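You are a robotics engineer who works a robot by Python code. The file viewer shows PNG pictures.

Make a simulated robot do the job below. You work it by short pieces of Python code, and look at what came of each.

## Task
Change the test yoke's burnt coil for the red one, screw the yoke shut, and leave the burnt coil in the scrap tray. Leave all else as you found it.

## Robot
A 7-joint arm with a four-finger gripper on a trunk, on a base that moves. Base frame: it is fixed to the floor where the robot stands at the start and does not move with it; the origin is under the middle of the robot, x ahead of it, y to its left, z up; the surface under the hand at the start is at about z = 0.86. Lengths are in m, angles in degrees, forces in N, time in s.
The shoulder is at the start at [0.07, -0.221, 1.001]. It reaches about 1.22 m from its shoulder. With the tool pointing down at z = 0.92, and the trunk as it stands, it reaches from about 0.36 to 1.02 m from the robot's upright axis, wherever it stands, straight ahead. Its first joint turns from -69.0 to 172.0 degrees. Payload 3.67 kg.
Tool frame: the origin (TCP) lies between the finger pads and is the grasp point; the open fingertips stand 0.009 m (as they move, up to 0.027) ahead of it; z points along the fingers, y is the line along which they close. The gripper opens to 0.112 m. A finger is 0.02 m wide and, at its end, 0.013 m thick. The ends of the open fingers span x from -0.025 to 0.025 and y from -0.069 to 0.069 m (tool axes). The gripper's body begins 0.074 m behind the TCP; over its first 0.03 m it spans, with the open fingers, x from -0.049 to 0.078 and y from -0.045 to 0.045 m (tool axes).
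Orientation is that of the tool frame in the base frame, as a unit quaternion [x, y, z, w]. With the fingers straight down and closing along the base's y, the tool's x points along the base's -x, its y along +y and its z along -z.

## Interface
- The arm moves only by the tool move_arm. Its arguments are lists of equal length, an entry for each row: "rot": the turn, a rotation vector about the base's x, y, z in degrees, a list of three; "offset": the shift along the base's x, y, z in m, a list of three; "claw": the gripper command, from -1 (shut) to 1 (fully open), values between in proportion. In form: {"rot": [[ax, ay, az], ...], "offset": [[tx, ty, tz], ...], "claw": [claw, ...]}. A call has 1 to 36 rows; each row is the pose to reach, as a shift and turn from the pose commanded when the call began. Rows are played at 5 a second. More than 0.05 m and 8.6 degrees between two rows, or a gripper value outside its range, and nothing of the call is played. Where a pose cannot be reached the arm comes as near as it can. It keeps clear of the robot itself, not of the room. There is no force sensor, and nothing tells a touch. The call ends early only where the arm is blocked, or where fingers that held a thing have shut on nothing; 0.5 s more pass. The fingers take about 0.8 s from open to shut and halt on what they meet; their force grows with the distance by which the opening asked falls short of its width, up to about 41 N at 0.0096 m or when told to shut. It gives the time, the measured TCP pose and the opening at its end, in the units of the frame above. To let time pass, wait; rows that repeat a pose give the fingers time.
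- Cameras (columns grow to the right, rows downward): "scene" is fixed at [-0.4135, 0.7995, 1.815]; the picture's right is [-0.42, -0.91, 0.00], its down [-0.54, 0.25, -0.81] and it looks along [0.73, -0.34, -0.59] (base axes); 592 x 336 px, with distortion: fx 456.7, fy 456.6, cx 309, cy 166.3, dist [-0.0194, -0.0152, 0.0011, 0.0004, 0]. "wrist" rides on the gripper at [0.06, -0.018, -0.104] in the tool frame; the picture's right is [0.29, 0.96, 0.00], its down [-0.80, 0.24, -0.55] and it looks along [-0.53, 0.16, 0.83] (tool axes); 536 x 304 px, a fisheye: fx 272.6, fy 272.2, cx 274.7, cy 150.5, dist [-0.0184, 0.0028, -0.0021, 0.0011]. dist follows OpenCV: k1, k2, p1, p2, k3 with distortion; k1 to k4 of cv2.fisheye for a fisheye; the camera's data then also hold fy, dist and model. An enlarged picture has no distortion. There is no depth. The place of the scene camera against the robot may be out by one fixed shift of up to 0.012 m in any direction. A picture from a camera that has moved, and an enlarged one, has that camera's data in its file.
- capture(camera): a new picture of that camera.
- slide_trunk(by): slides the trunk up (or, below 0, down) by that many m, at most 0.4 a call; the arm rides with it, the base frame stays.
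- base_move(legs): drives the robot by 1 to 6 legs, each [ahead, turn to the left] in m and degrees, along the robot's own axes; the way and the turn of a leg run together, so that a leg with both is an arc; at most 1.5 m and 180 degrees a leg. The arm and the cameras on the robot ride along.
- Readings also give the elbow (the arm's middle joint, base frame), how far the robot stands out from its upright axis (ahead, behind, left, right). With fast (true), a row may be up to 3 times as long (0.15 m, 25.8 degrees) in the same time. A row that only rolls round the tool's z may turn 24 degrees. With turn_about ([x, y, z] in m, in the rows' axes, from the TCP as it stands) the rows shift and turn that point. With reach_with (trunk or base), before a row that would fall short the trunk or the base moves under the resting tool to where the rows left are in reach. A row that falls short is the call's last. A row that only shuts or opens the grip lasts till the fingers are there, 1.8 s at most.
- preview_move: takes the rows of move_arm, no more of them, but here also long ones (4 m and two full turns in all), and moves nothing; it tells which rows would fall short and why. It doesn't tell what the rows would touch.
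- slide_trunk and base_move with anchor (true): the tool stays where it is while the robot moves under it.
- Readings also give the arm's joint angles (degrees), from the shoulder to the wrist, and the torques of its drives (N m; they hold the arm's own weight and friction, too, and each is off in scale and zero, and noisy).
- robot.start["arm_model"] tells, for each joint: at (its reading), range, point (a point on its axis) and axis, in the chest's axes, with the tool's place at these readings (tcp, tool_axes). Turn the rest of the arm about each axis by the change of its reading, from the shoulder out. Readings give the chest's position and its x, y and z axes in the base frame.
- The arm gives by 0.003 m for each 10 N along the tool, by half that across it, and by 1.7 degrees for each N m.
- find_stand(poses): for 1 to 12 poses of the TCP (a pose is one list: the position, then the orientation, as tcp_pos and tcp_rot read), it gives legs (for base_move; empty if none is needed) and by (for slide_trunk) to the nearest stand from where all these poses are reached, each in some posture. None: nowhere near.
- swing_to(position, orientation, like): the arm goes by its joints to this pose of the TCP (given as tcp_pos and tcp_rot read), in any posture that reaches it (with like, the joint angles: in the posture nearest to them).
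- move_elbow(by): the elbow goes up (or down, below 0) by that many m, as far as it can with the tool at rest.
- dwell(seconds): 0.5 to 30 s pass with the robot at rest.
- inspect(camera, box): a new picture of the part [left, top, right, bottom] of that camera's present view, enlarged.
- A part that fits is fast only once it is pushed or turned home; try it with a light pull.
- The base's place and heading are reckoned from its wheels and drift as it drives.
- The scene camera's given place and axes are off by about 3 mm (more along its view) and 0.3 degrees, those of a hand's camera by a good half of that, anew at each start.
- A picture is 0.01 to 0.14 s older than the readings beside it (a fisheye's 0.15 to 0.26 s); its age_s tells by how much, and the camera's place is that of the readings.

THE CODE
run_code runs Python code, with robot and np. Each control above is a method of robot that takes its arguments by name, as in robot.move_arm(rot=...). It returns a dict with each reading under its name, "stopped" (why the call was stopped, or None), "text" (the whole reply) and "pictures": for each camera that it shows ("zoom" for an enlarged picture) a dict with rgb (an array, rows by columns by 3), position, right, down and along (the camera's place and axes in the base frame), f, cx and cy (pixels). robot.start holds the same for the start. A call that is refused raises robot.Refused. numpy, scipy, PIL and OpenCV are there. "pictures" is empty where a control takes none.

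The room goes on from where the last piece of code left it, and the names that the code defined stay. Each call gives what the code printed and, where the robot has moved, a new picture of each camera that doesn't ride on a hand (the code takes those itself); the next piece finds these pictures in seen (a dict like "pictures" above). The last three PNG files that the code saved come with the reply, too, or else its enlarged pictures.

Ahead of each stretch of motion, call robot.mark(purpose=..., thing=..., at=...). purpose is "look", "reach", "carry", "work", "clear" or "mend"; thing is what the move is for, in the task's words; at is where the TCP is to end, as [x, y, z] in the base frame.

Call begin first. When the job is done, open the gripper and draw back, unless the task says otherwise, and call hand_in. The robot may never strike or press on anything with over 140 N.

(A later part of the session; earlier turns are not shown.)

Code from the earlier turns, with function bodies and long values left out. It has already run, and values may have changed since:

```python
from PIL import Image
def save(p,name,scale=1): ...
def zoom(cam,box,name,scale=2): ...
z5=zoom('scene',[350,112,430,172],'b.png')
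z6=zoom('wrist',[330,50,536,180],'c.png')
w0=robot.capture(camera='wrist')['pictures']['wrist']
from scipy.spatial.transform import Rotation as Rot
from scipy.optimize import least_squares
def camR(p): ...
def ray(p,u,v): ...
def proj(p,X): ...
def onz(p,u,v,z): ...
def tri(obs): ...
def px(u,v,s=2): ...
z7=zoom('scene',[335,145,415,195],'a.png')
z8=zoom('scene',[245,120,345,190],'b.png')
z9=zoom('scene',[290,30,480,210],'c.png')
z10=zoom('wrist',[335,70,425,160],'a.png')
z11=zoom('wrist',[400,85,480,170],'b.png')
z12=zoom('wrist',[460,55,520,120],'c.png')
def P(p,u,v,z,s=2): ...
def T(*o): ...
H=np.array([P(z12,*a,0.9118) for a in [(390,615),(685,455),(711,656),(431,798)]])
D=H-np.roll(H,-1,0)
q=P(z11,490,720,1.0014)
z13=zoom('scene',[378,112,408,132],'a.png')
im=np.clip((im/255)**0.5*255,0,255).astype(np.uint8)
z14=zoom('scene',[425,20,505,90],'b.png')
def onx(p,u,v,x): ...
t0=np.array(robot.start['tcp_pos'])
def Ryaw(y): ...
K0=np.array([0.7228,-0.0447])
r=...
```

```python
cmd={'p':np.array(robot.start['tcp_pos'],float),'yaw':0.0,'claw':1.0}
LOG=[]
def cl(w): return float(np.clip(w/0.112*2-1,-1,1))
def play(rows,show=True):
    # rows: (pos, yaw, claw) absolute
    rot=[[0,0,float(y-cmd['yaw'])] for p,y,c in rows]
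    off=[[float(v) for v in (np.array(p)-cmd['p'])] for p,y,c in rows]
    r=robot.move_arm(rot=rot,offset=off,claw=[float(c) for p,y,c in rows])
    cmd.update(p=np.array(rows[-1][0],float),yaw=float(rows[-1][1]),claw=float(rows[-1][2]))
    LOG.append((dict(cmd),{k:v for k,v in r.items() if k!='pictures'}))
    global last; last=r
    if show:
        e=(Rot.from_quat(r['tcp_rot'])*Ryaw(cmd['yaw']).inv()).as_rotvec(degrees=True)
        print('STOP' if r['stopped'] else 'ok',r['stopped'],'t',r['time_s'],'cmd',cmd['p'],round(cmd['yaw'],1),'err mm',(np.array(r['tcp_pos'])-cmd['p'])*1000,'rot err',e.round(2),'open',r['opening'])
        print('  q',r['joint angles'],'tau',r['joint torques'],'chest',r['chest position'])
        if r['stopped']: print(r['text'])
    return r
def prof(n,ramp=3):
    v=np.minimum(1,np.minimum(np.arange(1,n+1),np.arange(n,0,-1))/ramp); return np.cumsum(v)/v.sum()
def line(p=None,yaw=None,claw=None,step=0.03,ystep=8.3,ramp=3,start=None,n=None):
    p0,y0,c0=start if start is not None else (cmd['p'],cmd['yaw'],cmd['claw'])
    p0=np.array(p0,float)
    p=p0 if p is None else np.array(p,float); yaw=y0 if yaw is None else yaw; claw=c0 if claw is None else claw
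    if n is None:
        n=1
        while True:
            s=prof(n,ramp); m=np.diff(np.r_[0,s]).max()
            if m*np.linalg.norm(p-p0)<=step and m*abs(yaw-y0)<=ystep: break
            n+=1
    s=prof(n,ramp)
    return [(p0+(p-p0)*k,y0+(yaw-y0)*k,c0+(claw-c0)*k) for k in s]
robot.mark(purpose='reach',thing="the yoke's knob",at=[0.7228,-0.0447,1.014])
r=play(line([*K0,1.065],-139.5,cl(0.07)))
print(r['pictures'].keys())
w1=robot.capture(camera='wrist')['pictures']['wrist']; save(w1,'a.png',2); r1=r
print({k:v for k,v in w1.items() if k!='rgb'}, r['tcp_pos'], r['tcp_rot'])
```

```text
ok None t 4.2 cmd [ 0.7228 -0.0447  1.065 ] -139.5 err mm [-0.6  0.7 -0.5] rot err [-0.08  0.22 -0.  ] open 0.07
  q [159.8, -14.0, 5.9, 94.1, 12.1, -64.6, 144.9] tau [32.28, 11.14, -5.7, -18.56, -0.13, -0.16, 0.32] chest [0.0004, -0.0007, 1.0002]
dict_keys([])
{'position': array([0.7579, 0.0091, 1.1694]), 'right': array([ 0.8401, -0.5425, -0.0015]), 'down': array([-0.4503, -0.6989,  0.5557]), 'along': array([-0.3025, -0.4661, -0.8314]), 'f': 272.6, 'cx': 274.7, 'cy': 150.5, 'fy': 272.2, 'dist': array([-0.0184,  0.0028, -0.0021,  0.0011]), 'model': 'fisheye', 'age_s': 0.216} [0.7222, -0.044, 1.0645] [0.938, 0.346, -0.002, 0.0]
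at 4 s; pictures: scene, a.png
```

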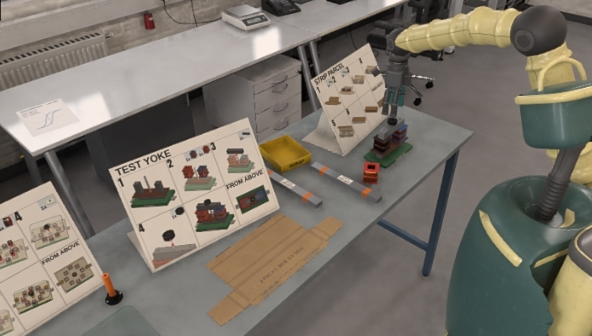

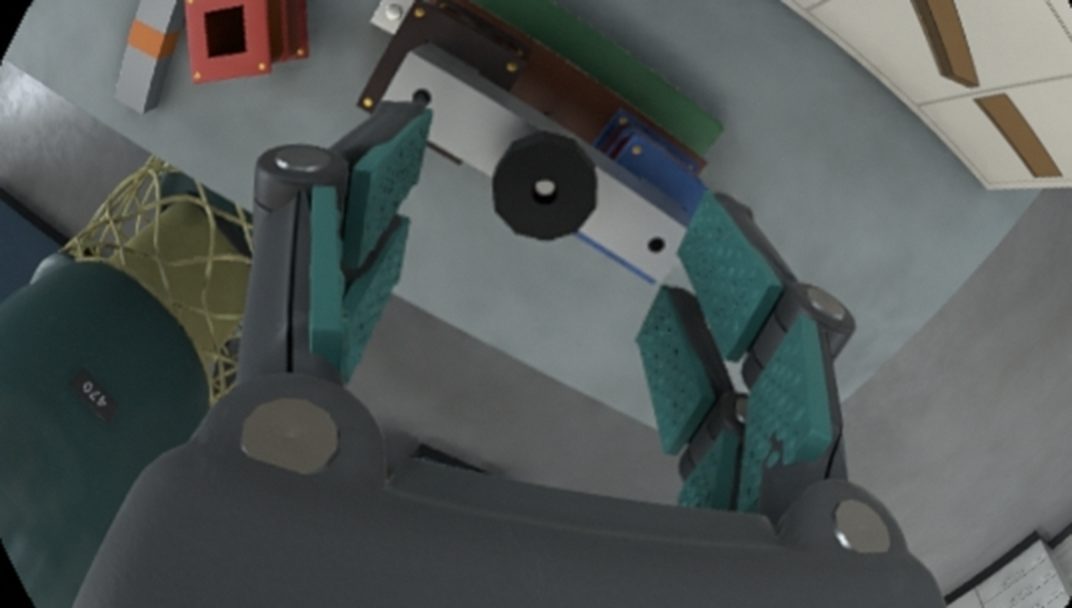

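```python
def zoomg(cam,box,name,g=0.6,scale=2):
    r=robot.inspect(camera=cam,box=box); p=r['pictures']['zoom']
    im=np.clip((p['rgb']/255.)**g*255,0,255).astype(np.uint8); Image.fromarray(im).resize((im.shape[1]*scale,im.shape[0]*scale),Image.LANCZOS).save(name); return p
a1=zoomg('wrist',[228,50,318,140],'a.png')
a2=zoomg('wrist',[170,0,370,150],'b.png',0.8)
a3=zoomg('wrist',[85,0,225,70],'c.png',0.8)
for p in (a1,a2,a3): print({k:v for k,v in p.items() if k!='rgb'})
```

```text
{'position': array([0.7579, 0.0091, 1.1694]), 'right': array([ 0.8401, -0.5425, -0.0015]), 'down': array([-0.4503, -0.6989,  0.5557]), 'along': array([-0.3025, -0.4661, -0.8314]), 'f': 1516.0, 'cx': 278.1, 'cy': 594.4, 'age_s': 0.216}
{'position': array([0.7579, 0.0091, 1.1694]), 'right': array([ 0.8401, -0.5425, -0.0015]), 'down': array([-0.4503, -0.6989,  0.5557]), 'along': array([-0.3025, -0.4661, -0.8314]), 'f': 613.4, 'cx': 281.9, 'cy': 471.5, 'age_s': 0.216}
{'position': array([0.7579, 0.0091, 1.1694]), 'right': array([ 0.8401, -0.5425, -0.0015]), 'down': array([-0.4503, -0.6989,  0.5557]), 'along': array([-0.3025, -0.4661, -0.8314]), 'f': 671.3, 'cx': 663.6, 'cy': 635.3, 'age_s': 0.216}
at 4 s; pictures: a.png, b.png, c.png
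```

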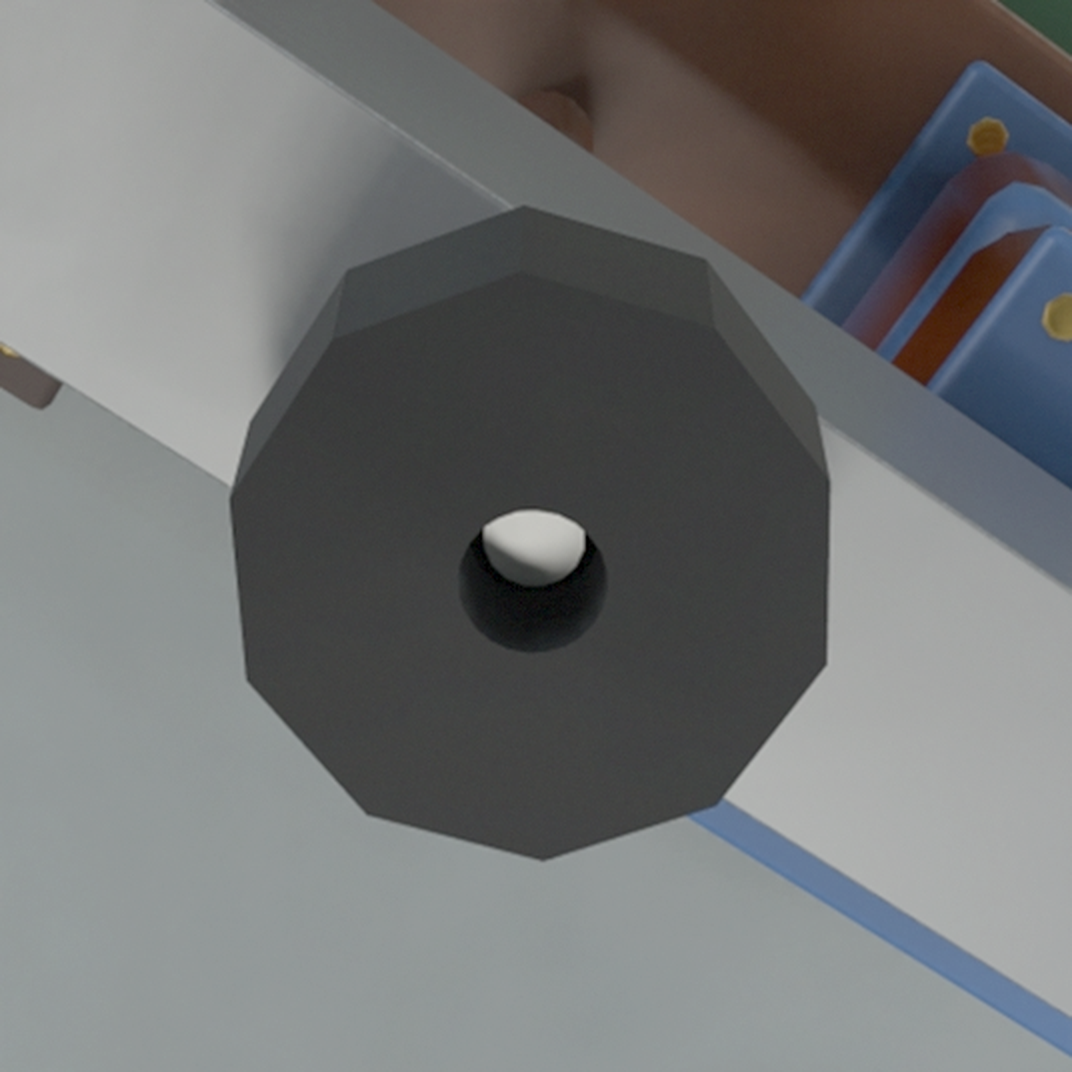

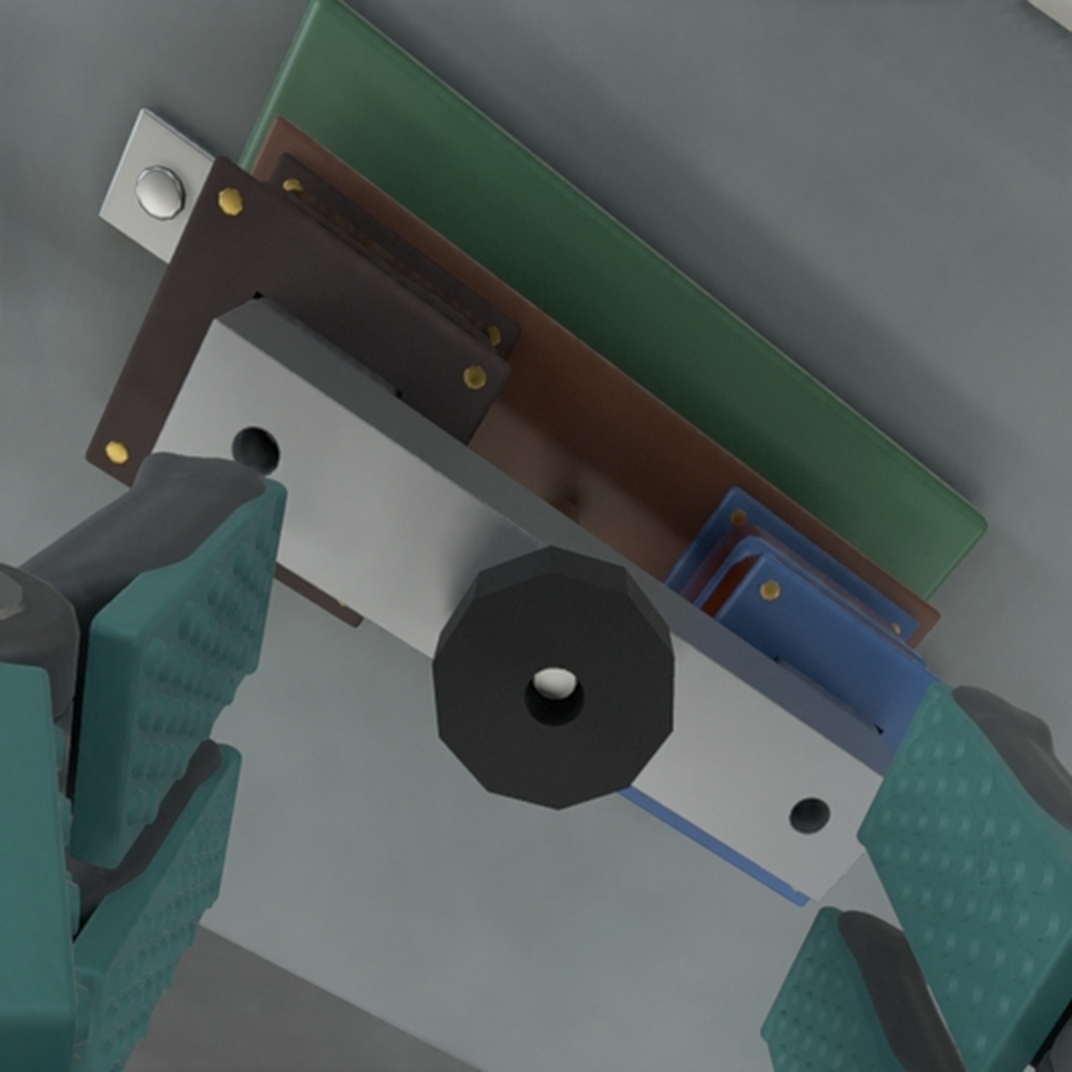

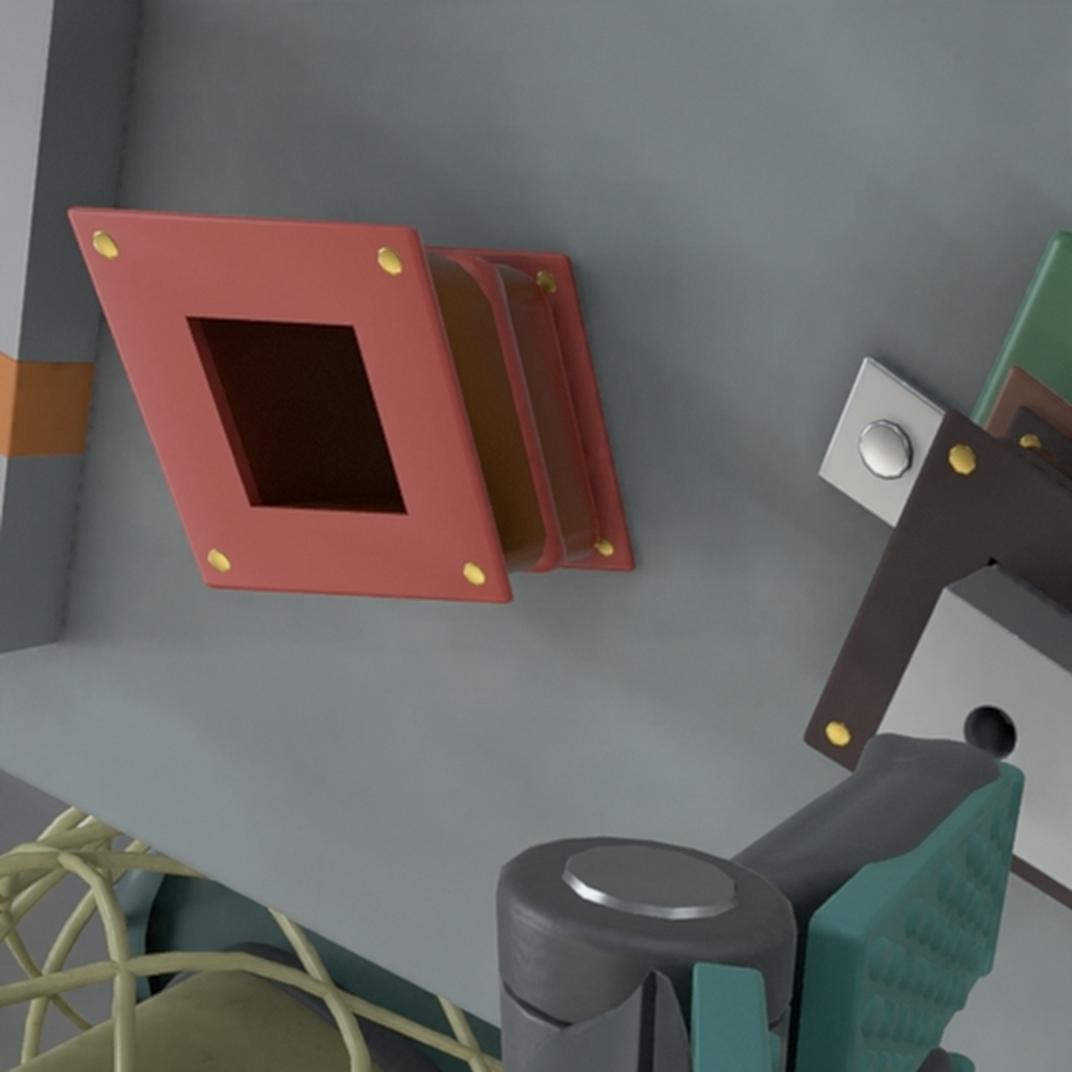

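```python
def R2(a): a=np.radians(a); return np.array([[np.cos(a),-np.sin(a)],[np.sin(a),np.cos(a)]])
# parametric model; local axes: n (ahead), u (left)
PAR=dict(yx=0.7228,yy=-0.0447,psi=23.7,zbar=0.9817,d=0.052,hw=0.0122,hl=0.0645,hbar=0.025,zk=1.0015,kx=0.7228,ky=-0.0447,kphi=22.5,kr=0.018,
 rv=0.02165,hc=0.049,zc=0.9535,zr=0.9118,bx=0.702,by=0.003,bpsi=23.7,lx=0.744,ly=-0.0926,lpsi=23.7,rx=0.6153,ry=0.0965,rpsi=55.)
def point(name,q):
    k=name[0]
    if k=='hole': return np.r_[np.array([q['yx'],q['yy']])+R2(q['psi'])@[0,name[1]*q['d']],q['zbar']]
    if k=='barc': return np.r_[np.array([q['yx'],q['yy']])+R2(q['psi'])@[name[1]*q['hw'],name[2]*q['hl']],q['zbar']-name[3]*q['hbar']]
    if k=='knob': return np.array([q['kx'],q['ky'],q['zk']])
    if k=='kv': return np.r_[np.array([q['kx'],q['ky']])+R2(q['kphi']+36*name[1])@[q['kr'],0],q['zk']]
    if k in 'blr': return np.r_[np.array([q[k+'x'],q[k+'y']])+R2(q[k+'psi'])@[name[1]*q['rv'],name[2]*q['rv']],(q['zr'] if k=='r' else q['zc'])-name[3]*q['hc']]
    return EXTRA[k](name,q)
EXTRA={}
OBS=[]
def add(view,p,lst):
    for name,uv in lst: OBS.append((view,{k:v for k,v in p.items() if k!='rgb'},name,px(*uv)))
add('S',z5,[(('hole',1),(520,206)),(('hole',-1),(703,79)),(('knob',),(620,87)),(('b',-1,1,0),(530,335)),(('b',-1,-1,0),(607,280)),(('b',1,1,0),(416,285)),(('b',-1,1,1),(515,464)),(('b',-1,-1,1),(592,408)),(('b',1,1,1),(403,413)),(('l',-1,-1,0),(784,151)),(('l',-1,1,0),(712,203)),(('l',-1,1,1),(695,331)),(('l',-1,-1,1),(767,278)),(('barc',-1,1,0),(532,236)),(('barc',1,1,0),(466,208)),(('barc',-1,-1,0),(755,82))])
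add('S',z7,[(('r',1,-1,0),(463,234)),(('r',-1,-1,0),(633,252)),(('r',-1,1,0),(623,352)),(('r',1,1,0),(449,334)),(('r',-1,1,1),(606,508)),(('r',1,1,1),(436,489))])
add('W0',z10,[(('l',-1,-1,0),(421,686)),(('l',1,-1,0),(391,970)),(('l',-1,-1,1),(308,521)),(('l',-1,1,1),(623,486))])
add('W0',z11,[(('b',-1,-1,0),(513,496)),(('b',-1,1,0),(835,463)),(('b',-1,-1,1),(325,358)),(('b',-1,1,1),(609,327)),(('hole',1),(760,715)),(('knob',),(447,837)),(('barc',-1,1,0),(890,626)),(('barc',1,1,0),(826,782)),(('barc',-1,1,1),(752,539)),(('kv',5),(490,720)),(('kv',4),(569,738)),(('kv',3),(597,790))])
add('W0',z12,[(('r',-1,-1,0),(390,615)),(('r',-1,1,0),(685,455)),(('r',1,1,0),(711,656)),(('r',1,-1,0),(431,798)),(('r',-1,1,1),(427,394)),(('r',-1,-1,1),(176,540))])
add('W1',a2,[(('b',1,1,0),(230,201)),(('b',1,-1,0),(475,377)),(('b',-1,1,0),(116,452)),(('l',1,1,0),(770,590)),(('l',1,1,1),(738,517)),(('hole',1),(256,451)),(('hole',-1),(810,815)),(('barc',1,1,0),(217,319)),(('barc',-1,-1,0),(819,903))])
add('W1',a3,[(('r',1,1,0),(105,244)),(('r',1,-1,0),(390,260)),(('r',-1,-1,0),(474,573)),(('r',-1,1,0),(219,560)),(('r',-1,-1,1),(604,547)),(('r',1,-1,1),(546,281))])
add('W1',a1,[(('knob',),(533,580)),(('kv',1),(522,272)),(('kv',2),(336,337)),(('kv',3),(230,494)),(('kv',4),(247,680)),(('kv',5),(367,814)),(('kv',6),(543,860)),(('kv',7),(717,805)),(('kv',8),(827,664)),(('kv',9),(830,481)),(('kv',0),(713,326))])
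def adj(p,view,C):
    p=dict(p); R=camR(p); o=np.array(p['position'],float)
    if view!='S':
        c=C['wrist']; o=o+R.T@c[:3]; R=Rot.from_rotvec(c[3:]).as_matrix().T@R
    if view in C:
        c=C[view]; o=o+c[:3]; R=R@Rot.from_rotvec(c[3:]).as_matrix().T
    p.update(position=o,right=R[0],down=R[1],along=R[2]); return p
def BA(verbose=True):
    global PAR,CAL
    keys=list(PAR); views=['wrist']+sorted({o[0] for o in OBS})
    sig={v:np.r_[[0.0004]*3,[np.radians(0.08)]*3] for v in views}
    sig['wrist']=np.r_[0.0015,0.0015,0.0025,[np.radians(0.17)]*3]; sig['S']=np.r_[[0.007]*3,[np.radians(0.3)]*3]
    sc=np.array([1. if ('psi' in k or 'phi' in k) else 0.001 for k in keys]); q0=np.array([PAR[k] for k in keys])
    def un(x):
        q=dict(zip(keys,q0+x[:len(keys)]*sc)); C={v:x[len(keys)+6*i:len(keys)+6*i+6]*sig[v] for i,v in enumerate(views)}; return q,C
    def f(x):
        q,C=un(x); r=[]; cache={}
        for v,p,n,uv in OBS:
            key=(v,p['f'],p['cx'],p['cy'])
            if key not in cache: cache[key]=adj(p,v,C)
            r.append((proj(cache[key],point(n,q))[0]-uv)/0.6)
        return np.r_[np.ravel(r),x[len(keys):],x[:len(keys)]/30]
    s=least_squares(f,np.zeros(len(keys)+6*len(views)),loss='soft_l1',f_scale=2)
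    PAR,CAL=un(s.x); sd=np.sqrt(np.diag(np.linalg.inv(s.jac.T@s.jac)))
    res=f(s.x)[:2*len(OBS)].reshape(-1,2)*0.6
    if verbose:
        print('rms',res.std()); print({k:(round(float(PAR[k]),4),round(float(e),2)) for k,e in zip(keys,sd)})
        for v in views: print(v,CAL[v][:3]*1000,np.degrees(CAL[v][3:]))
        for o,e in zip(OBS,res):
            if np.abs(e).max()>1.3: print('out',o[0],o[2],e)
BA()
```

```text
rms 0.47844494880012844
{'yx': (0.7212, 0.52), 'yy': (-0.0477, 0.64), 'psi': (23.2895, 0.18), 'zbar': (0.9836, 2.12), 'd': (0.0518, 0.26), 'hw': (0.0122, 0.11), 'hl': (0.064, 0.31), 'hbar': (0.0257, 0.3), 'zk': (1.0039, 2.09), 'kx': (0.7213, 0.51), 'ky': (-0.0475, 0.61), 'kphi': (23.162, 0.18), 'kr': (0.0179, 0.09), 'rv': (0.0214, 0.09), 'hc': (0.0488, 0.22), 'zc': (0.9558, 2.16), 'zr': (0.9128, 2.22), 'bx': (0.7006, 0.63), 'by': (-0.0001, 0.79), 'bpsi': (23.4327, 0.21), 'lx': (0.7418, 0.46), 'ly': (-0.0951, 0.5), 'lpsi': (23.672, 0.23), 'rx': (0.6155, 0.99), 'ry': (0.0941, 1.17), 'rpsi': (54.8624, 0.19)}
wrist [1.8188 0.3386 0.7932] [ 0.2726 -0.0974 -0.1356]
S [-2.9682  0.5495  0.6133] [-0.0443 -0.0957 -0.0924]
W0 [-0.0168  0.0555  0.0026] [ 0.0428 -0.0436 -0.212 ]
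W1 [ 0.0275 -0.0548 -0.006 ] [ 0.1704 -0.0032  0.2812]
out W0 ('barc', 1, 1, 0) [-1.4092  0.0496]
out W0 ('kv', 5) [-1.3997  0.1639]
out W0 ('kv', 3) [1.4856 0.1831]
out W1 ('kv', 3) [0.0504 1.4862]
out W1 ('kv', 0) [1.3349 0.7409]
at 4 s; pictures: none, as the robot has not moved
```

```python
import inspect as _i
SIGR=0.15
def BA(verbose=True):
    global PAR,CAL
    keys=list(PAR); views=['wrist']+sorted({o[0] for o in OBS})
    sig={v:np.r_[[0.0004]*3,[np.radians(SIGR)]*3] for v in views}
    sig['wrist']=np.r_[0.0015,0.0015,0.0025,[np.radians(0.17)]*3]; sig['S']=np.r_[[0.007]*3,[np.radians(0.3)]*3]
    sc=np.array([1. if ('psi' in k or 'phi' in k) else 0.001 for k in keys]); q0=np.array([PAR[k] for k in keys])
    def un(x):
        q=dict(zip(keys,q0+x[:len(keys)]*sc)); C={v:x[len(keys)+6*i:len(keys)+6*i+6]*sig[v] for i,v in enumerate(views)}; return q,C
    def f(x):
        q,C=un(x); r=[]; cache={}
        for v,p,n,uv in OBS:
            key=(v,p['f'],p['cx'],p['cy'])
            if key not in cache: cache[key]=adj(p,v,C)
            r.append((proj(cache[key],point(n,q))[0]-uv)/0.6)
        return np.r_[np.ravel(r),x[len(keys):],x[:len(keys)]/30]
    s=least_squares(f,np.zeros(len(keys)+6*len(views)),loss='soft_l1',f_scale=2)
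    PAR,CAL=un(s.x); sd=np.sqrt(np.diag(np.linalg.inv(s.jac.T@s.jac)))
    res=f(s.x)[:2*len(OBS)].reshape(-1,2)*0.6
    if verbose:
        print('rms',res.std()); print({k:(round(float(PAR[k]),4),round(float(e),2)) for k,e in zip(keys,sd)})
        for v in views: print(v,CAL[v][:3]*1000,np.degrees(CAL[v][3:]))
        for o,e in zip(OBS,res):
            if np.abs(e).max()>1.6: print('out',o[0],o[2],e)
BA()
def intool(p,r):
    Rt=Rot.from_quat(r['tcp_rot']).as_matrix(); q=dict(p); R=camR(p)@Rt
    q.update(position=Rt.T@(np.array(p['position'])-np.array(r['tcp_pos'])),right=R[0],down=R[1],along=R[2]); return q
for p,r in ((w0,robot.start),(w1,r1)):
    q=intool(p,r); print(q['position'],q['right'],q['down'],q['along'])
for cal in (False,True):
    q=intool(adj(a2,'x',CAL) if cal else a2,r1)
    for y,l in ((-0.035,[(286,488),(257,668),(240,755),(219,893)]),(0.035,[(935,686),(860,835),(824,909),(762,1032)])):
        for a in l:
            o,d=ray(q,*px(*a)); print(cal,(o+d*(0.0235-o[2])/d[2])*1000)
```

```text
rms 0.46470268552796073
{'yx': (0.7215, 0.58), 'yy': (-0.0473, 0.67), 'psi': (23.3345, 0.19), 'zbar': (0.9836, 2.12), 'd': (0.0518, 0.26), 'hw': (0.0122, 0.11), 'hl': (0.064, 0.31), 'hbar': (0.0257, 0.3), 'zk': (1.0039, 2.08), 'kx': (0.7215, 0.56), 'ky': (-0.0472, 0.64), 'kphi': (23.2062, 0.19), 'kr': (0.0179, 0.09), 'rv': (0.0215, 0.09), 'hc': (0.0488, 0.22), 'zc': (0.9557, 2.16), 'zr': (0.9128, 2.22), 'bx': (0.7008, 0.7), 'by': (0.0003, 0.83), 'bpsi': (23.4583, 0.22), 'lx': (0.7421, 0.54), 'ly': (-0.0948, 0.53), 'lpsi': (23.6567, 0.24), 'rx': (0.6157, 1.05), 'ry': (0.0945, 1.21), 'rpsi': (54.9204, 0.19)}
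wrist [1.7485 0.2503 0.6564] [ 0.2243 -0.0529 -0.1067]
S [-3.0741  0.9768  1.2338] [-0.0347 -0.0843 -0.087 ]
W0 [-0.0202  0.05   -0.0704] [ 0.0161 -0.059  -0.2224]
W1 [ 0.0298 -0.0535  0.0664] [ 0.3092 -0.0479  0.3285]
[ 0.0599 -0.0171 -0.1039] [ 0.29    0.957  -0.0017] [-0.7974  0.2407 -0.5533] [-0.5291  0.1618  0.833 ]
[ 0.0612 -0.0173 -0.1051] [ 0.2866  0.9581 -0.0009] [-0.7984  0.2383 -0.553 ] [-0.5296  0.1592  0.8332]
False [ 24.3163 -35.4978  23.5   ]
False [  4.5467 -35.3817  23.5   ]
False [ -6.3579 -35.6444  23.5   ]
False [-25.4945 -35.4109  23.5   ]
False [23.9083 36.6841 23.5   ]
False [ 4.3717 36.4747 23.5   ]
False [-6.4354 36.5062 23.5   ]
False [-26.4899  36.2905  23.5   ]
True [ 24.8012 -33.9181  23.5   ]
True [  5.1326 -33.7728  23.5   ]
True [ -5.7087 -34.0182  23.5   ]
True [-24.7182 -33.757   23.5   ]
True [24.529  37.9124 23.5   ]
True [ 5.1227 37.6985 23.5   ]
True [-5.6039 37.7265 23.5   ]
True [-25.4944  37.5065  23.5   ]
at 4 s; pictures: none, as the robot has not moved
```

```python
r=robot.capture(camera='wrist'); print(r.keys(), r['text'], r['pictures']['wrist']['position'])
h=np.array([-0.06,0.018]);h/=np.linalg.norm(h); ca=0.8331; sa=np.sqrt(1-ca*ca)
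NOM_R=np.array([[h[1],-h[0],0],[h[0]*ca,h[1]*ca,-sa],[h[0]*sa,h[1]*sa,ca]]); NOM_T=np.array([0.06,-0.018,-0.104]); print(NOM_R)
def toolcam(p):
    q={k:v for k,v in p.items()}; q.update(position=NOM_T,right=NOM_R[0],down=NOM_R[1],along=NOM_R[2]); return q
def toolpose(p):
    Rt=camR(p).T@NOM_R; return np.array(p['position'])-Rt@NOM_T, Rot.from_matrix(Rt)
def withpose(p,t,R):
    q=dict(p); M=NOM_R@R.as_matrix().T; q.update(position=t+R.apply(NOM_T),right=M[0],down=M[1],along=M[2]); return q
for p,y in((w0,0),(w1,-139.5)):
    t,R=toolpose(p); print(t,(R*Ryaw(y).inv()).as_rotvec(degrees=True))
PAR.update(fy70=0.0355,fz70=0.0235,fxo=0.025,fxi=0.0054)
EXTRA['f70']=lambda n,q: np.array([np.sign(n[1])*(q['fxo'] if abs(n[1])==2 else q['fxi']),n[2]*q['fy70'],q['fz70']])
add('T',toolcam(a2),[(('f70',i,-1),a) for i,a in zip((2,1,-1,-2),[(286,488),(257,668),(240,755),(219,893)])]+[(('f70',i,1),a) for i,a in zip((2,1,-1,-2),[(935,686),(860,835),(824,909),(762,1032)])])
PRI={'fxo':(0.025,0.0004),'fy70':(0.0354,0.0005)}
def BA(verbose=True):
    global PAR,CAL
    keys=list(PAR); views=['wrist']+sorted({o[0] for o in OBS}-{'T'})
    sig={v:np.r_[[0.0005]*3,[np.radians(SIGR)]*3] for v in views}
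    sig['wrist']=np.r_[0.0015,0.0015,0.0025,[np.radians(0.17)]*3]; sig['S']=np.r_[[0.007]*3,[np.radians(0.3)]*3]
    sc=np.array([1. if ('psi' in k or 'phi' in k) else 0.001 for k in keys]); q0=np.array([PAR[k] for k in keys])
    def un(x):
        q=dict(zip(keys,q0+x[:len(keys)]*sc)); C={v:x[len(keys)+6*i:len(keys)+6*i+6]*sig[v] for i,v in enumerate(views)}; return q,C
    def f(x):
        q,C=un(x); r=[]; cache={}
        for v,p,n,uv in OBS:
            key=(v,p['f'],p['cx'],p['cy'])
            if key not in cache: cache[key]=adj(p,v,C)
            r.append((proj(cache[key],point(n,q))[0]-uv)/0.6)
        return np.r_[np.ravel(r),x[len(keys):],x[:len(keys)]/30,[(q[k]-m)/s for k,(m,s) in PRI.items()]]
    s=least_squares(f,np.zeros(len(keys)+6*len(views)),loss='soft_l1',f_scale=2)
    PAR,CAL=un(s.x); sd=np.sqrt(np.diag(np.linalg.inv(s.jac.T@s.jac)))
    res=f(s.x)[:2*len(OBS)].reshape(-1,2)*0.6
    if verbose:
        print('rms',res.std()); print({k:(round(float(PAR[k]),4),round(float(e),2)) for k,e in zip(keys,sd)})
        for v in views: print(v,CAL[v][:3]*1000,np.degrees(CAL[v][3:]))
        for o,e in zip(OBS,res):
            if np.abs(e).max()>1.6: print('out',o[0],o[2],e)
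BA()
def TC(p): return adj(toolcam(p),'T',CAL)
print('knob in tool',onz(TC(a1),*px(533,580),1.065-PAR['zk']))
```

```text
dict_keys(['stopped', 'text', 'taken', 'pictures']) taken [0.7579 0.0091 1.1694]
[[ 0.2873  0.9578  0.    ]
 [-0.798   0.2394 -0.5531]
 [-0.5298  0.1589  0.8331]]
[ 0.6827 -0.2682  1.1341] [0.0958 0.0161 0.16  ]
[ 0.7236 -0.0437  1.0656] [-0.1007  0.1683 -0.0516]
rms 0.4778389216866849
{'yx': (0.7212, 0.53), 'yy': (-0.0467, 0.63), 'psi': (23.3948, 0.15), 'zbar': (0.983, 2.09), 'd': (0.0521, 0.22), 'hw': (0.0123, 0.11), 'hl': (0.0643, 0.25), 'hbar': (0.0258, 0.3), 'zk': (1.0033, 2.07), 'kx': (0.7212, 0.5), 'ky': (-0.0467, 0.59), 'kphi': (23.269, 0.15), 'kr': (0.018, 0.07), 'rv': (0.0216, 0.07), 'hc': (0.049, 0.2), 'zc': (0.955, 2.12), 'zr': (0.912, 2.18), 'bx': (0.7004, 0.57), 'by': (0.001, 0.72), 'bpsi': (23.5249, 0.18), 'lx': (0.7419, 0.55), 'ly': (-0.0944, 0.55), 'lpsi': (23.7024, 0.21), 'rx': (0.6148, 0.75), 'ry': (0.0956, 1.03), 'rpsi': (54.9793, 0.16), 'fy70': (0.0353, 0.3), 'fz70': (0.0224, 2.16), 'fxo': (0.0246, 0.22), 'fxi': (0.0053, 0.09)}
wrist [ 1.0397 -0.3314 -0.1066] [ 0.2053 -0.0506 -0.1773]
S [-7.701   4.1475  3.3014] [-0.0594 -0.0756 -0.0526]
W0 [ 0.0219  0.2155 -0.0391] [ 0.083  -0.0536 -0.2238]
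W1 [ 0.0131 -0.2384  0.0234] [ 0.2769 -0.0698  0.3312]
knob in tool [-0.004   0.0006  0.0617]
at 4 s; pictures: none, as the robot has not moved
```

```python
K=np.array([0.7206,-0.0476])
robot.mark(purpose='reach',thing="the yoke's knob",at=[*K,1.014])
r2=play(line([*K,1.014],-138.7,cl(0.048),step=0.015,ramp=2))
b1=zoomg('wrist',[200,75,350,215],'a.png')
b2=zoomg('wrist',[140,0,420,220],'b.png',0.8)
sb=zoomg('scene',[365,95,425,150],'c.png',0.7)
print(toolpose(b1)[0],(toolpose(b1)[1]*Ryaw(cmd['yaw']).inv()).as_rotvec(degrees=True))
```

```text
ok None t 5.7 cmd [ 0.7206 -0.0476  1.014 ] -138.7 err mm [-0.2  1.9 -2.2] rot err [-0.08  0.21 -0.19] open 0.048
  q [157.9, -14.4, 6.0, 97.7, 12.8, -59.2, 143.4] tau [31.68, 10.93, -5.48, -17.96, 0.09, -0.28, 0.33] chest [0.0003, -0.0011, 1.0002]
[ 0.7185 -0.0471  1.014 ] [-0.0545  0.2839 -0.123 ]
at 6 s; pictures: scene, a.png, b.png, c.png
```

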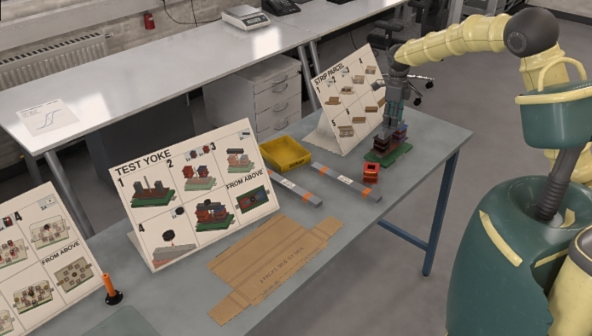

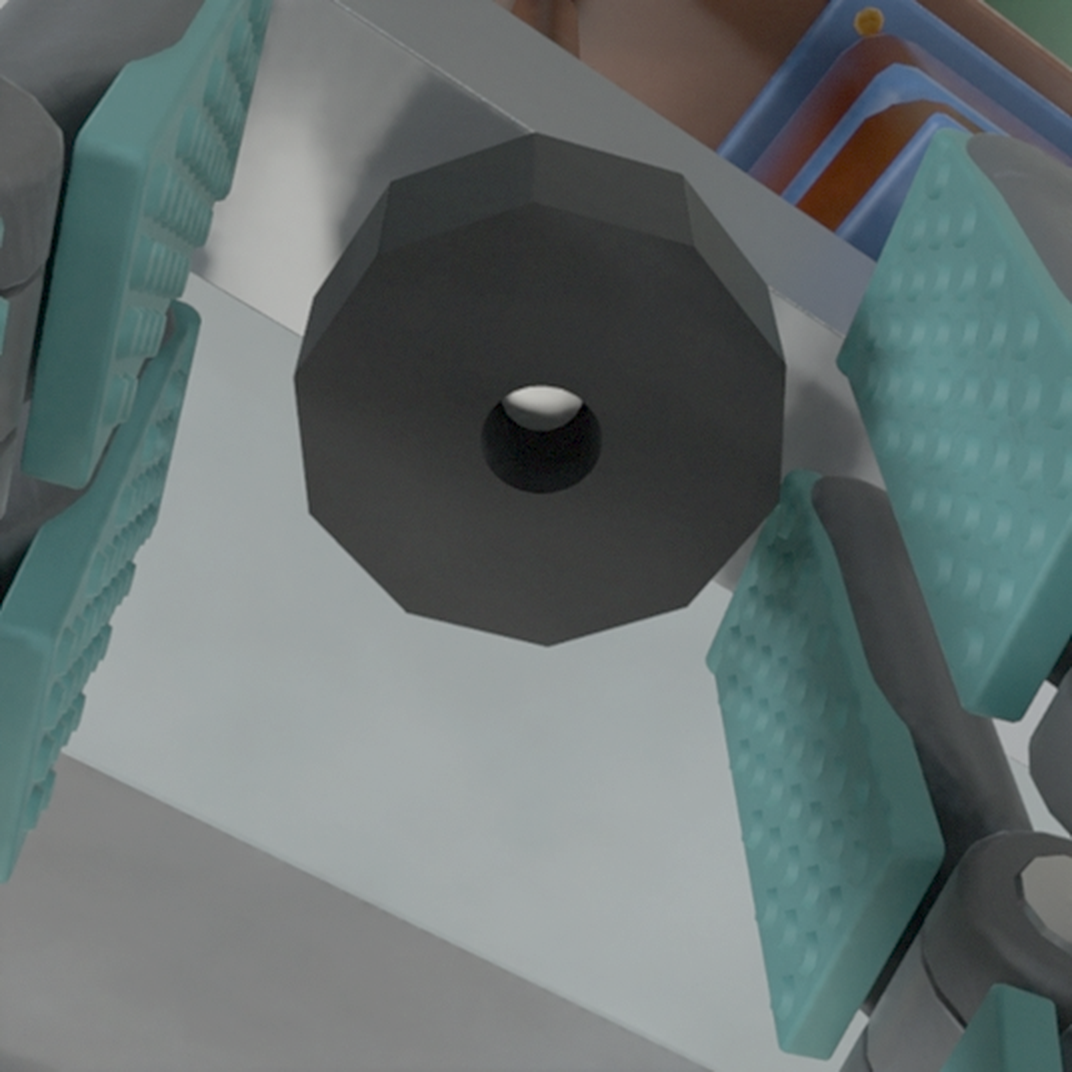

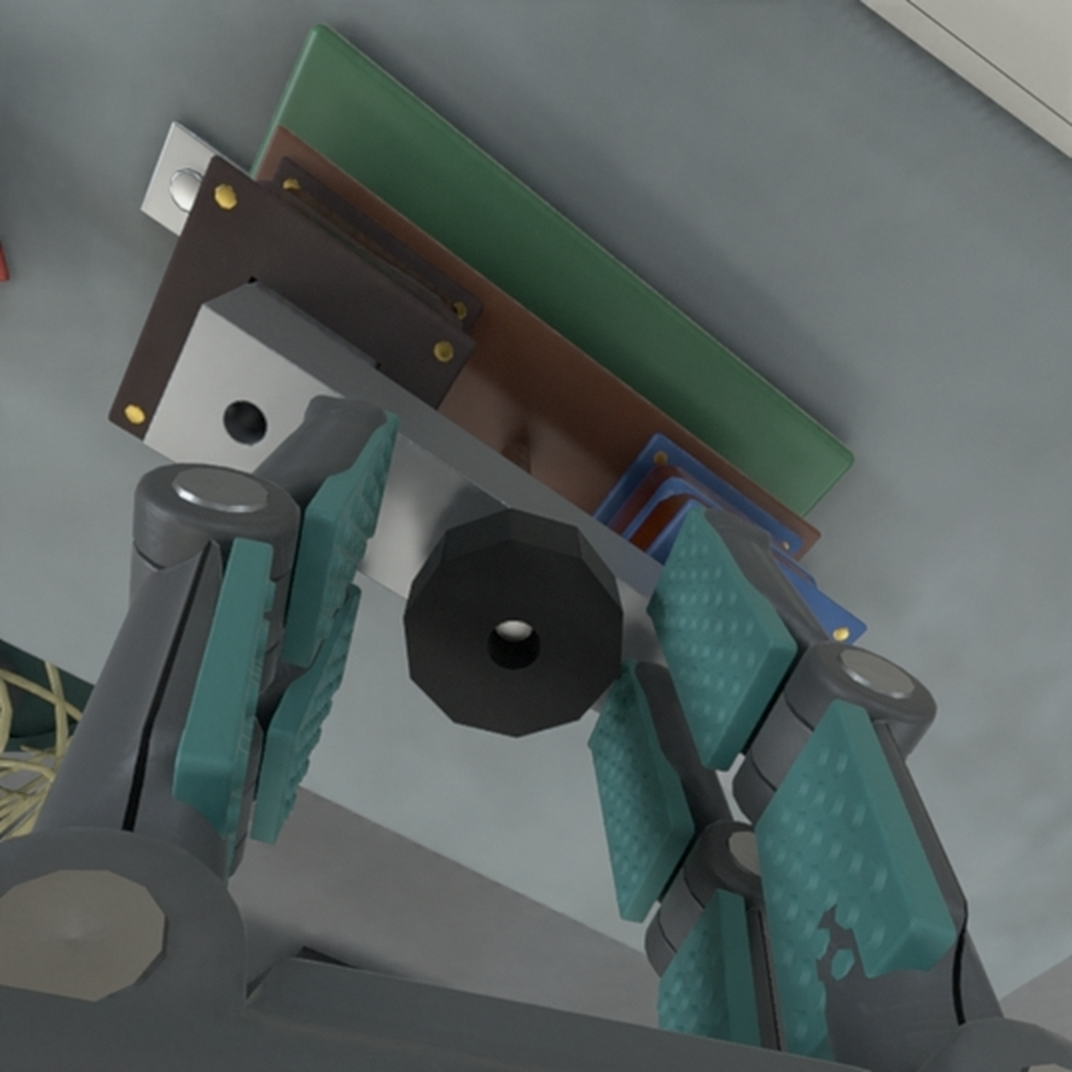

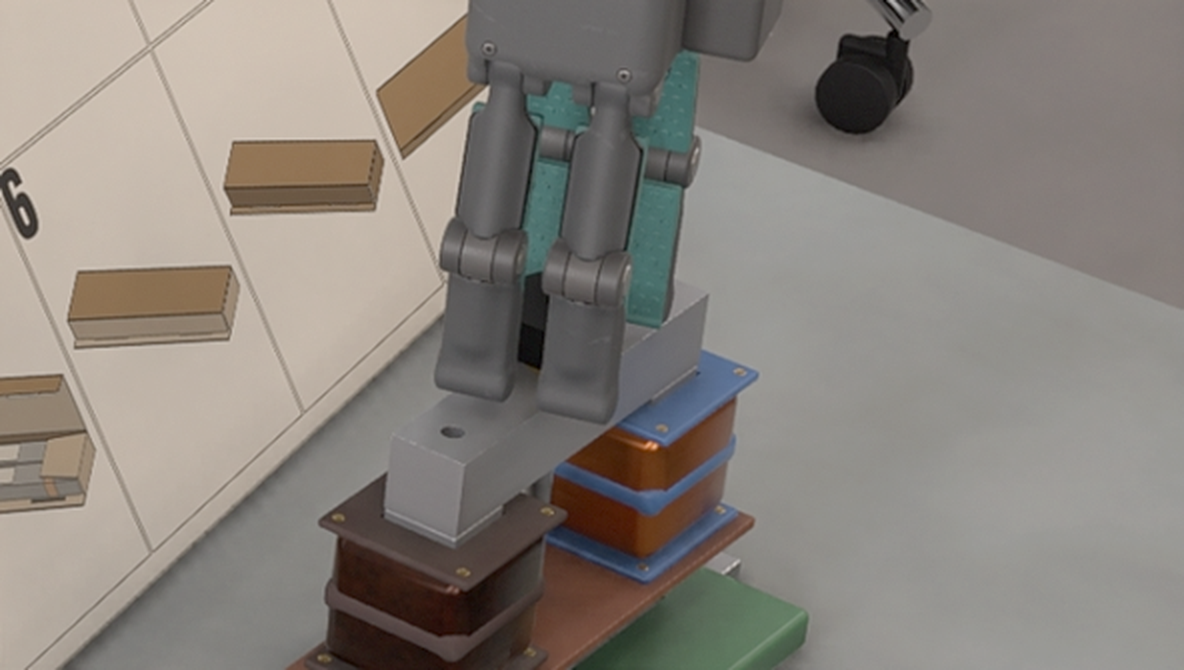

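```python
def cpose(p,r,c=None):
    c=c or cmd
    e=((toolpose(p)[1]*Ryaw(c['yaw']).inv()).as_rotvec()+(Rot.from_quat(r['tcp_rot'])*Ryaw(c['yaw']).inv()).as_rotvec())/2
    return withpose(p,np.array(c['p']),Rot.from_rotvec(e)*Ryaw(c['yaw']))
c0={'p':np.array(robot.start['tcp_pos']),'yaw':0}
OBS=[(v,(cpose(p,robot.start,c0) if v=='W0' else cpose(p,r1,LOG[0][0]) if v=='W1' else p),n,uv) for v,p,n,uv in OBS]
kv2=[(535,202),(378,255),(293,377),(308,513),(405,611),(548,646),(687,607),(779,503),(785,365),(693,246)]
add('W2',cpose(b1,r2),[(('knob',),(541,438))]+[(('kv',(i+1)%10),a) for i,a in enumerate(kv2)]+[(('l',1,1,1),(869,22))])
add('W2',cpose(b2,r2),[(('b',1,1,0),(225,196)),(('b',1,-1,0),(444,351)),(('b',-1,1,0),(134,413)),(('l',1,-1,0),(841,634)),(('hole',1),(245,422)),(('barc',1,1,0),(205,303)),(('barc',-1,1,0),(143,440))])
PAR.update(fy48=0.0243,fz48=0.026); PRI['fy48']=(0.0244,0.0005)
EXTRA['f48']=lambda n,q: np.array([np.sign(n[1])*(q['fxo'] if abs(n[1])==2 else q['fxi']),n[2]*q['fy48'],q['fz48']])
add('T',toolcam(b2),[(('f48',2,-1),(398,418)),(('f48',1,-1),(375,537)),(('f48',-1,-1),(360,591)),(('f48',2,1),(697,507)),(('f48',1,1),(647,610)),(('f48',-1,1),(627,661)),(('f48',-2,1),(588,744))])
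BA()
def fitknob(p,uvs,i0=0):
    q=TC(p)
    def f(x): return np.ravel([proj(q,[x[0]+0.018*np.cos(np.radians(x[3]-36*(i0+i))),x[1]+0.018*np.sin(np.radians(x[3]-36*(i0+i))),x[2]])[0]-px(*a) for i,a in enumerate(uvs) if a is not None])
    s=least_squares(f,[0,0,0.01,-18],x_scale=[.001,.001,.001,1]); print('knob in tool mm',s.x[:3]*1000,'phase',s.x[3],'rms',f(s.x).std()); return s.x
fitknob(b1,kv2)
```

```text
rms 0.5047969925580051
{'yx': (0.721, 0.43), 'yy': (-0.0483, 0.54), 'psi': (23.3774, 0.14), 'zbar': (0.983, 2.04), 'd': (0.052, 0.19), 'hw': (0.0122, 0.09), 'hl': (0.0643, 0.22), 'hbar': (0.0258, 0.29), 'zk': (1.0034, 2.02), 'kx': (0.721, 0.41), 'ky': (-0.0482, 0.51), 'kphi': (23.3721, 0.12), 'kr': (0.0179, 0.06), 'rv': (0.0215, 0.06), 'hc': (0.049, 0.18), 'zc': (0.9552, 2.06), 'zr': (0.9121, 2.11), 'bx': (0.7002, 0.46), 'by': (-0.0006, 0.61), 'bpsi': (23.5407, 0.16), 'lx': (0.7417, 0.45), 'ly': (-0.096, 0.47), 'lpsi': (23.6376, 0.19), 'rx': (0.6146, 0.62), 'ry': (0.0937, 0.87), 'rpsi': (54.9832, 0.15), 'fy70': (0.0353, 0.26), 'fz70': (0.0225, 2.11), 'fxo': (0.0247, 0.19), 'fxi': (0.0053, 0.08), 'fy48': (0.0243, 0.2), 'fz48': (0.0251, 2.12)}
wrist [ 1.0417 -0.4105 -0.2849] [ 0.1947 -0.0535 -0.1394]
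S [-6.0635  1.4786  2.8683] [-0.0746 -0.0359 -0.0407]
W0 [ 0.003   0.1843 -0.1146] [ 0.0637 -0.0373 -0.1299]
W1 [ 0.3678 -0.8664  0.3558] [ 0.2552 -0.0932  0.379 ]
W2 [-0.3371  0.5301 -0.2426] [ 0.0451  0.0081 -0.0908]
out W0 ('kv', 5) [-1.7076  0.3891]
out W1 ('kv', 3) [0.1077 1.7358]
out T ('f48', 2, 1) [-1.7862  0.4355]
knob in tool mm [-0.5119  1.6195 10.8796] phase -18.3652634031464 rms 0.3692559300671372
at 6 s; pictures: none, as the robot has not moved
```

```python
K=np.array([0.7211,-0.0486])
robot.mark(purpose='work',thing="the yoke's knob (unscrew)",at=[*K,1.016])
play([([*K,1.0135],-138.7,-1)])
r3=play(line([*K,1.0155],-138.7+306,step=0.01,ystep=20,ramp=4))
c1=zoomg('wrist',[200,75,350,215],'a.png')
c2=zoomg('wrist',[140,0,420,220],'b.png',0.8)
sb=zoomg('scene',[365,95,425,150],'c.png',0.7)
```

```text
ok None t 6.5 cmd [ 0.7211 -0.0486  1.0135] -138.7 err mm [-0.7  1.2 -1.9] rot err [-0.08  0.21 -0.19] open 0.0335
  q [157.8, -14.4, 6.0, 97.7, 12.8, -59.1, 143.3] tau [31.32, 11.29, -4.94, -18.27, 0.34, -0.3, 0.28] chest [0.0004, -0.0011, 1.0002]
ok None t 10.6 cmd [ 0.7211 -0.0486  1.0155] 167.3 err mm [-0.6  1.1 -2.5] rot err [ 0.22 -0.14  0.18] open 0.0332
  q [127.4, 29.2, 66.4, 98.0, -58.7, -82.9, -107.4] tau [43.83, -1.35, 17.13, -17.87, -2.06, 0.57, 0.44] chest [0.0003, -0.0014, 1.0003]
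at 11 s; pictures: scene, a.png, b.png, c.png
```

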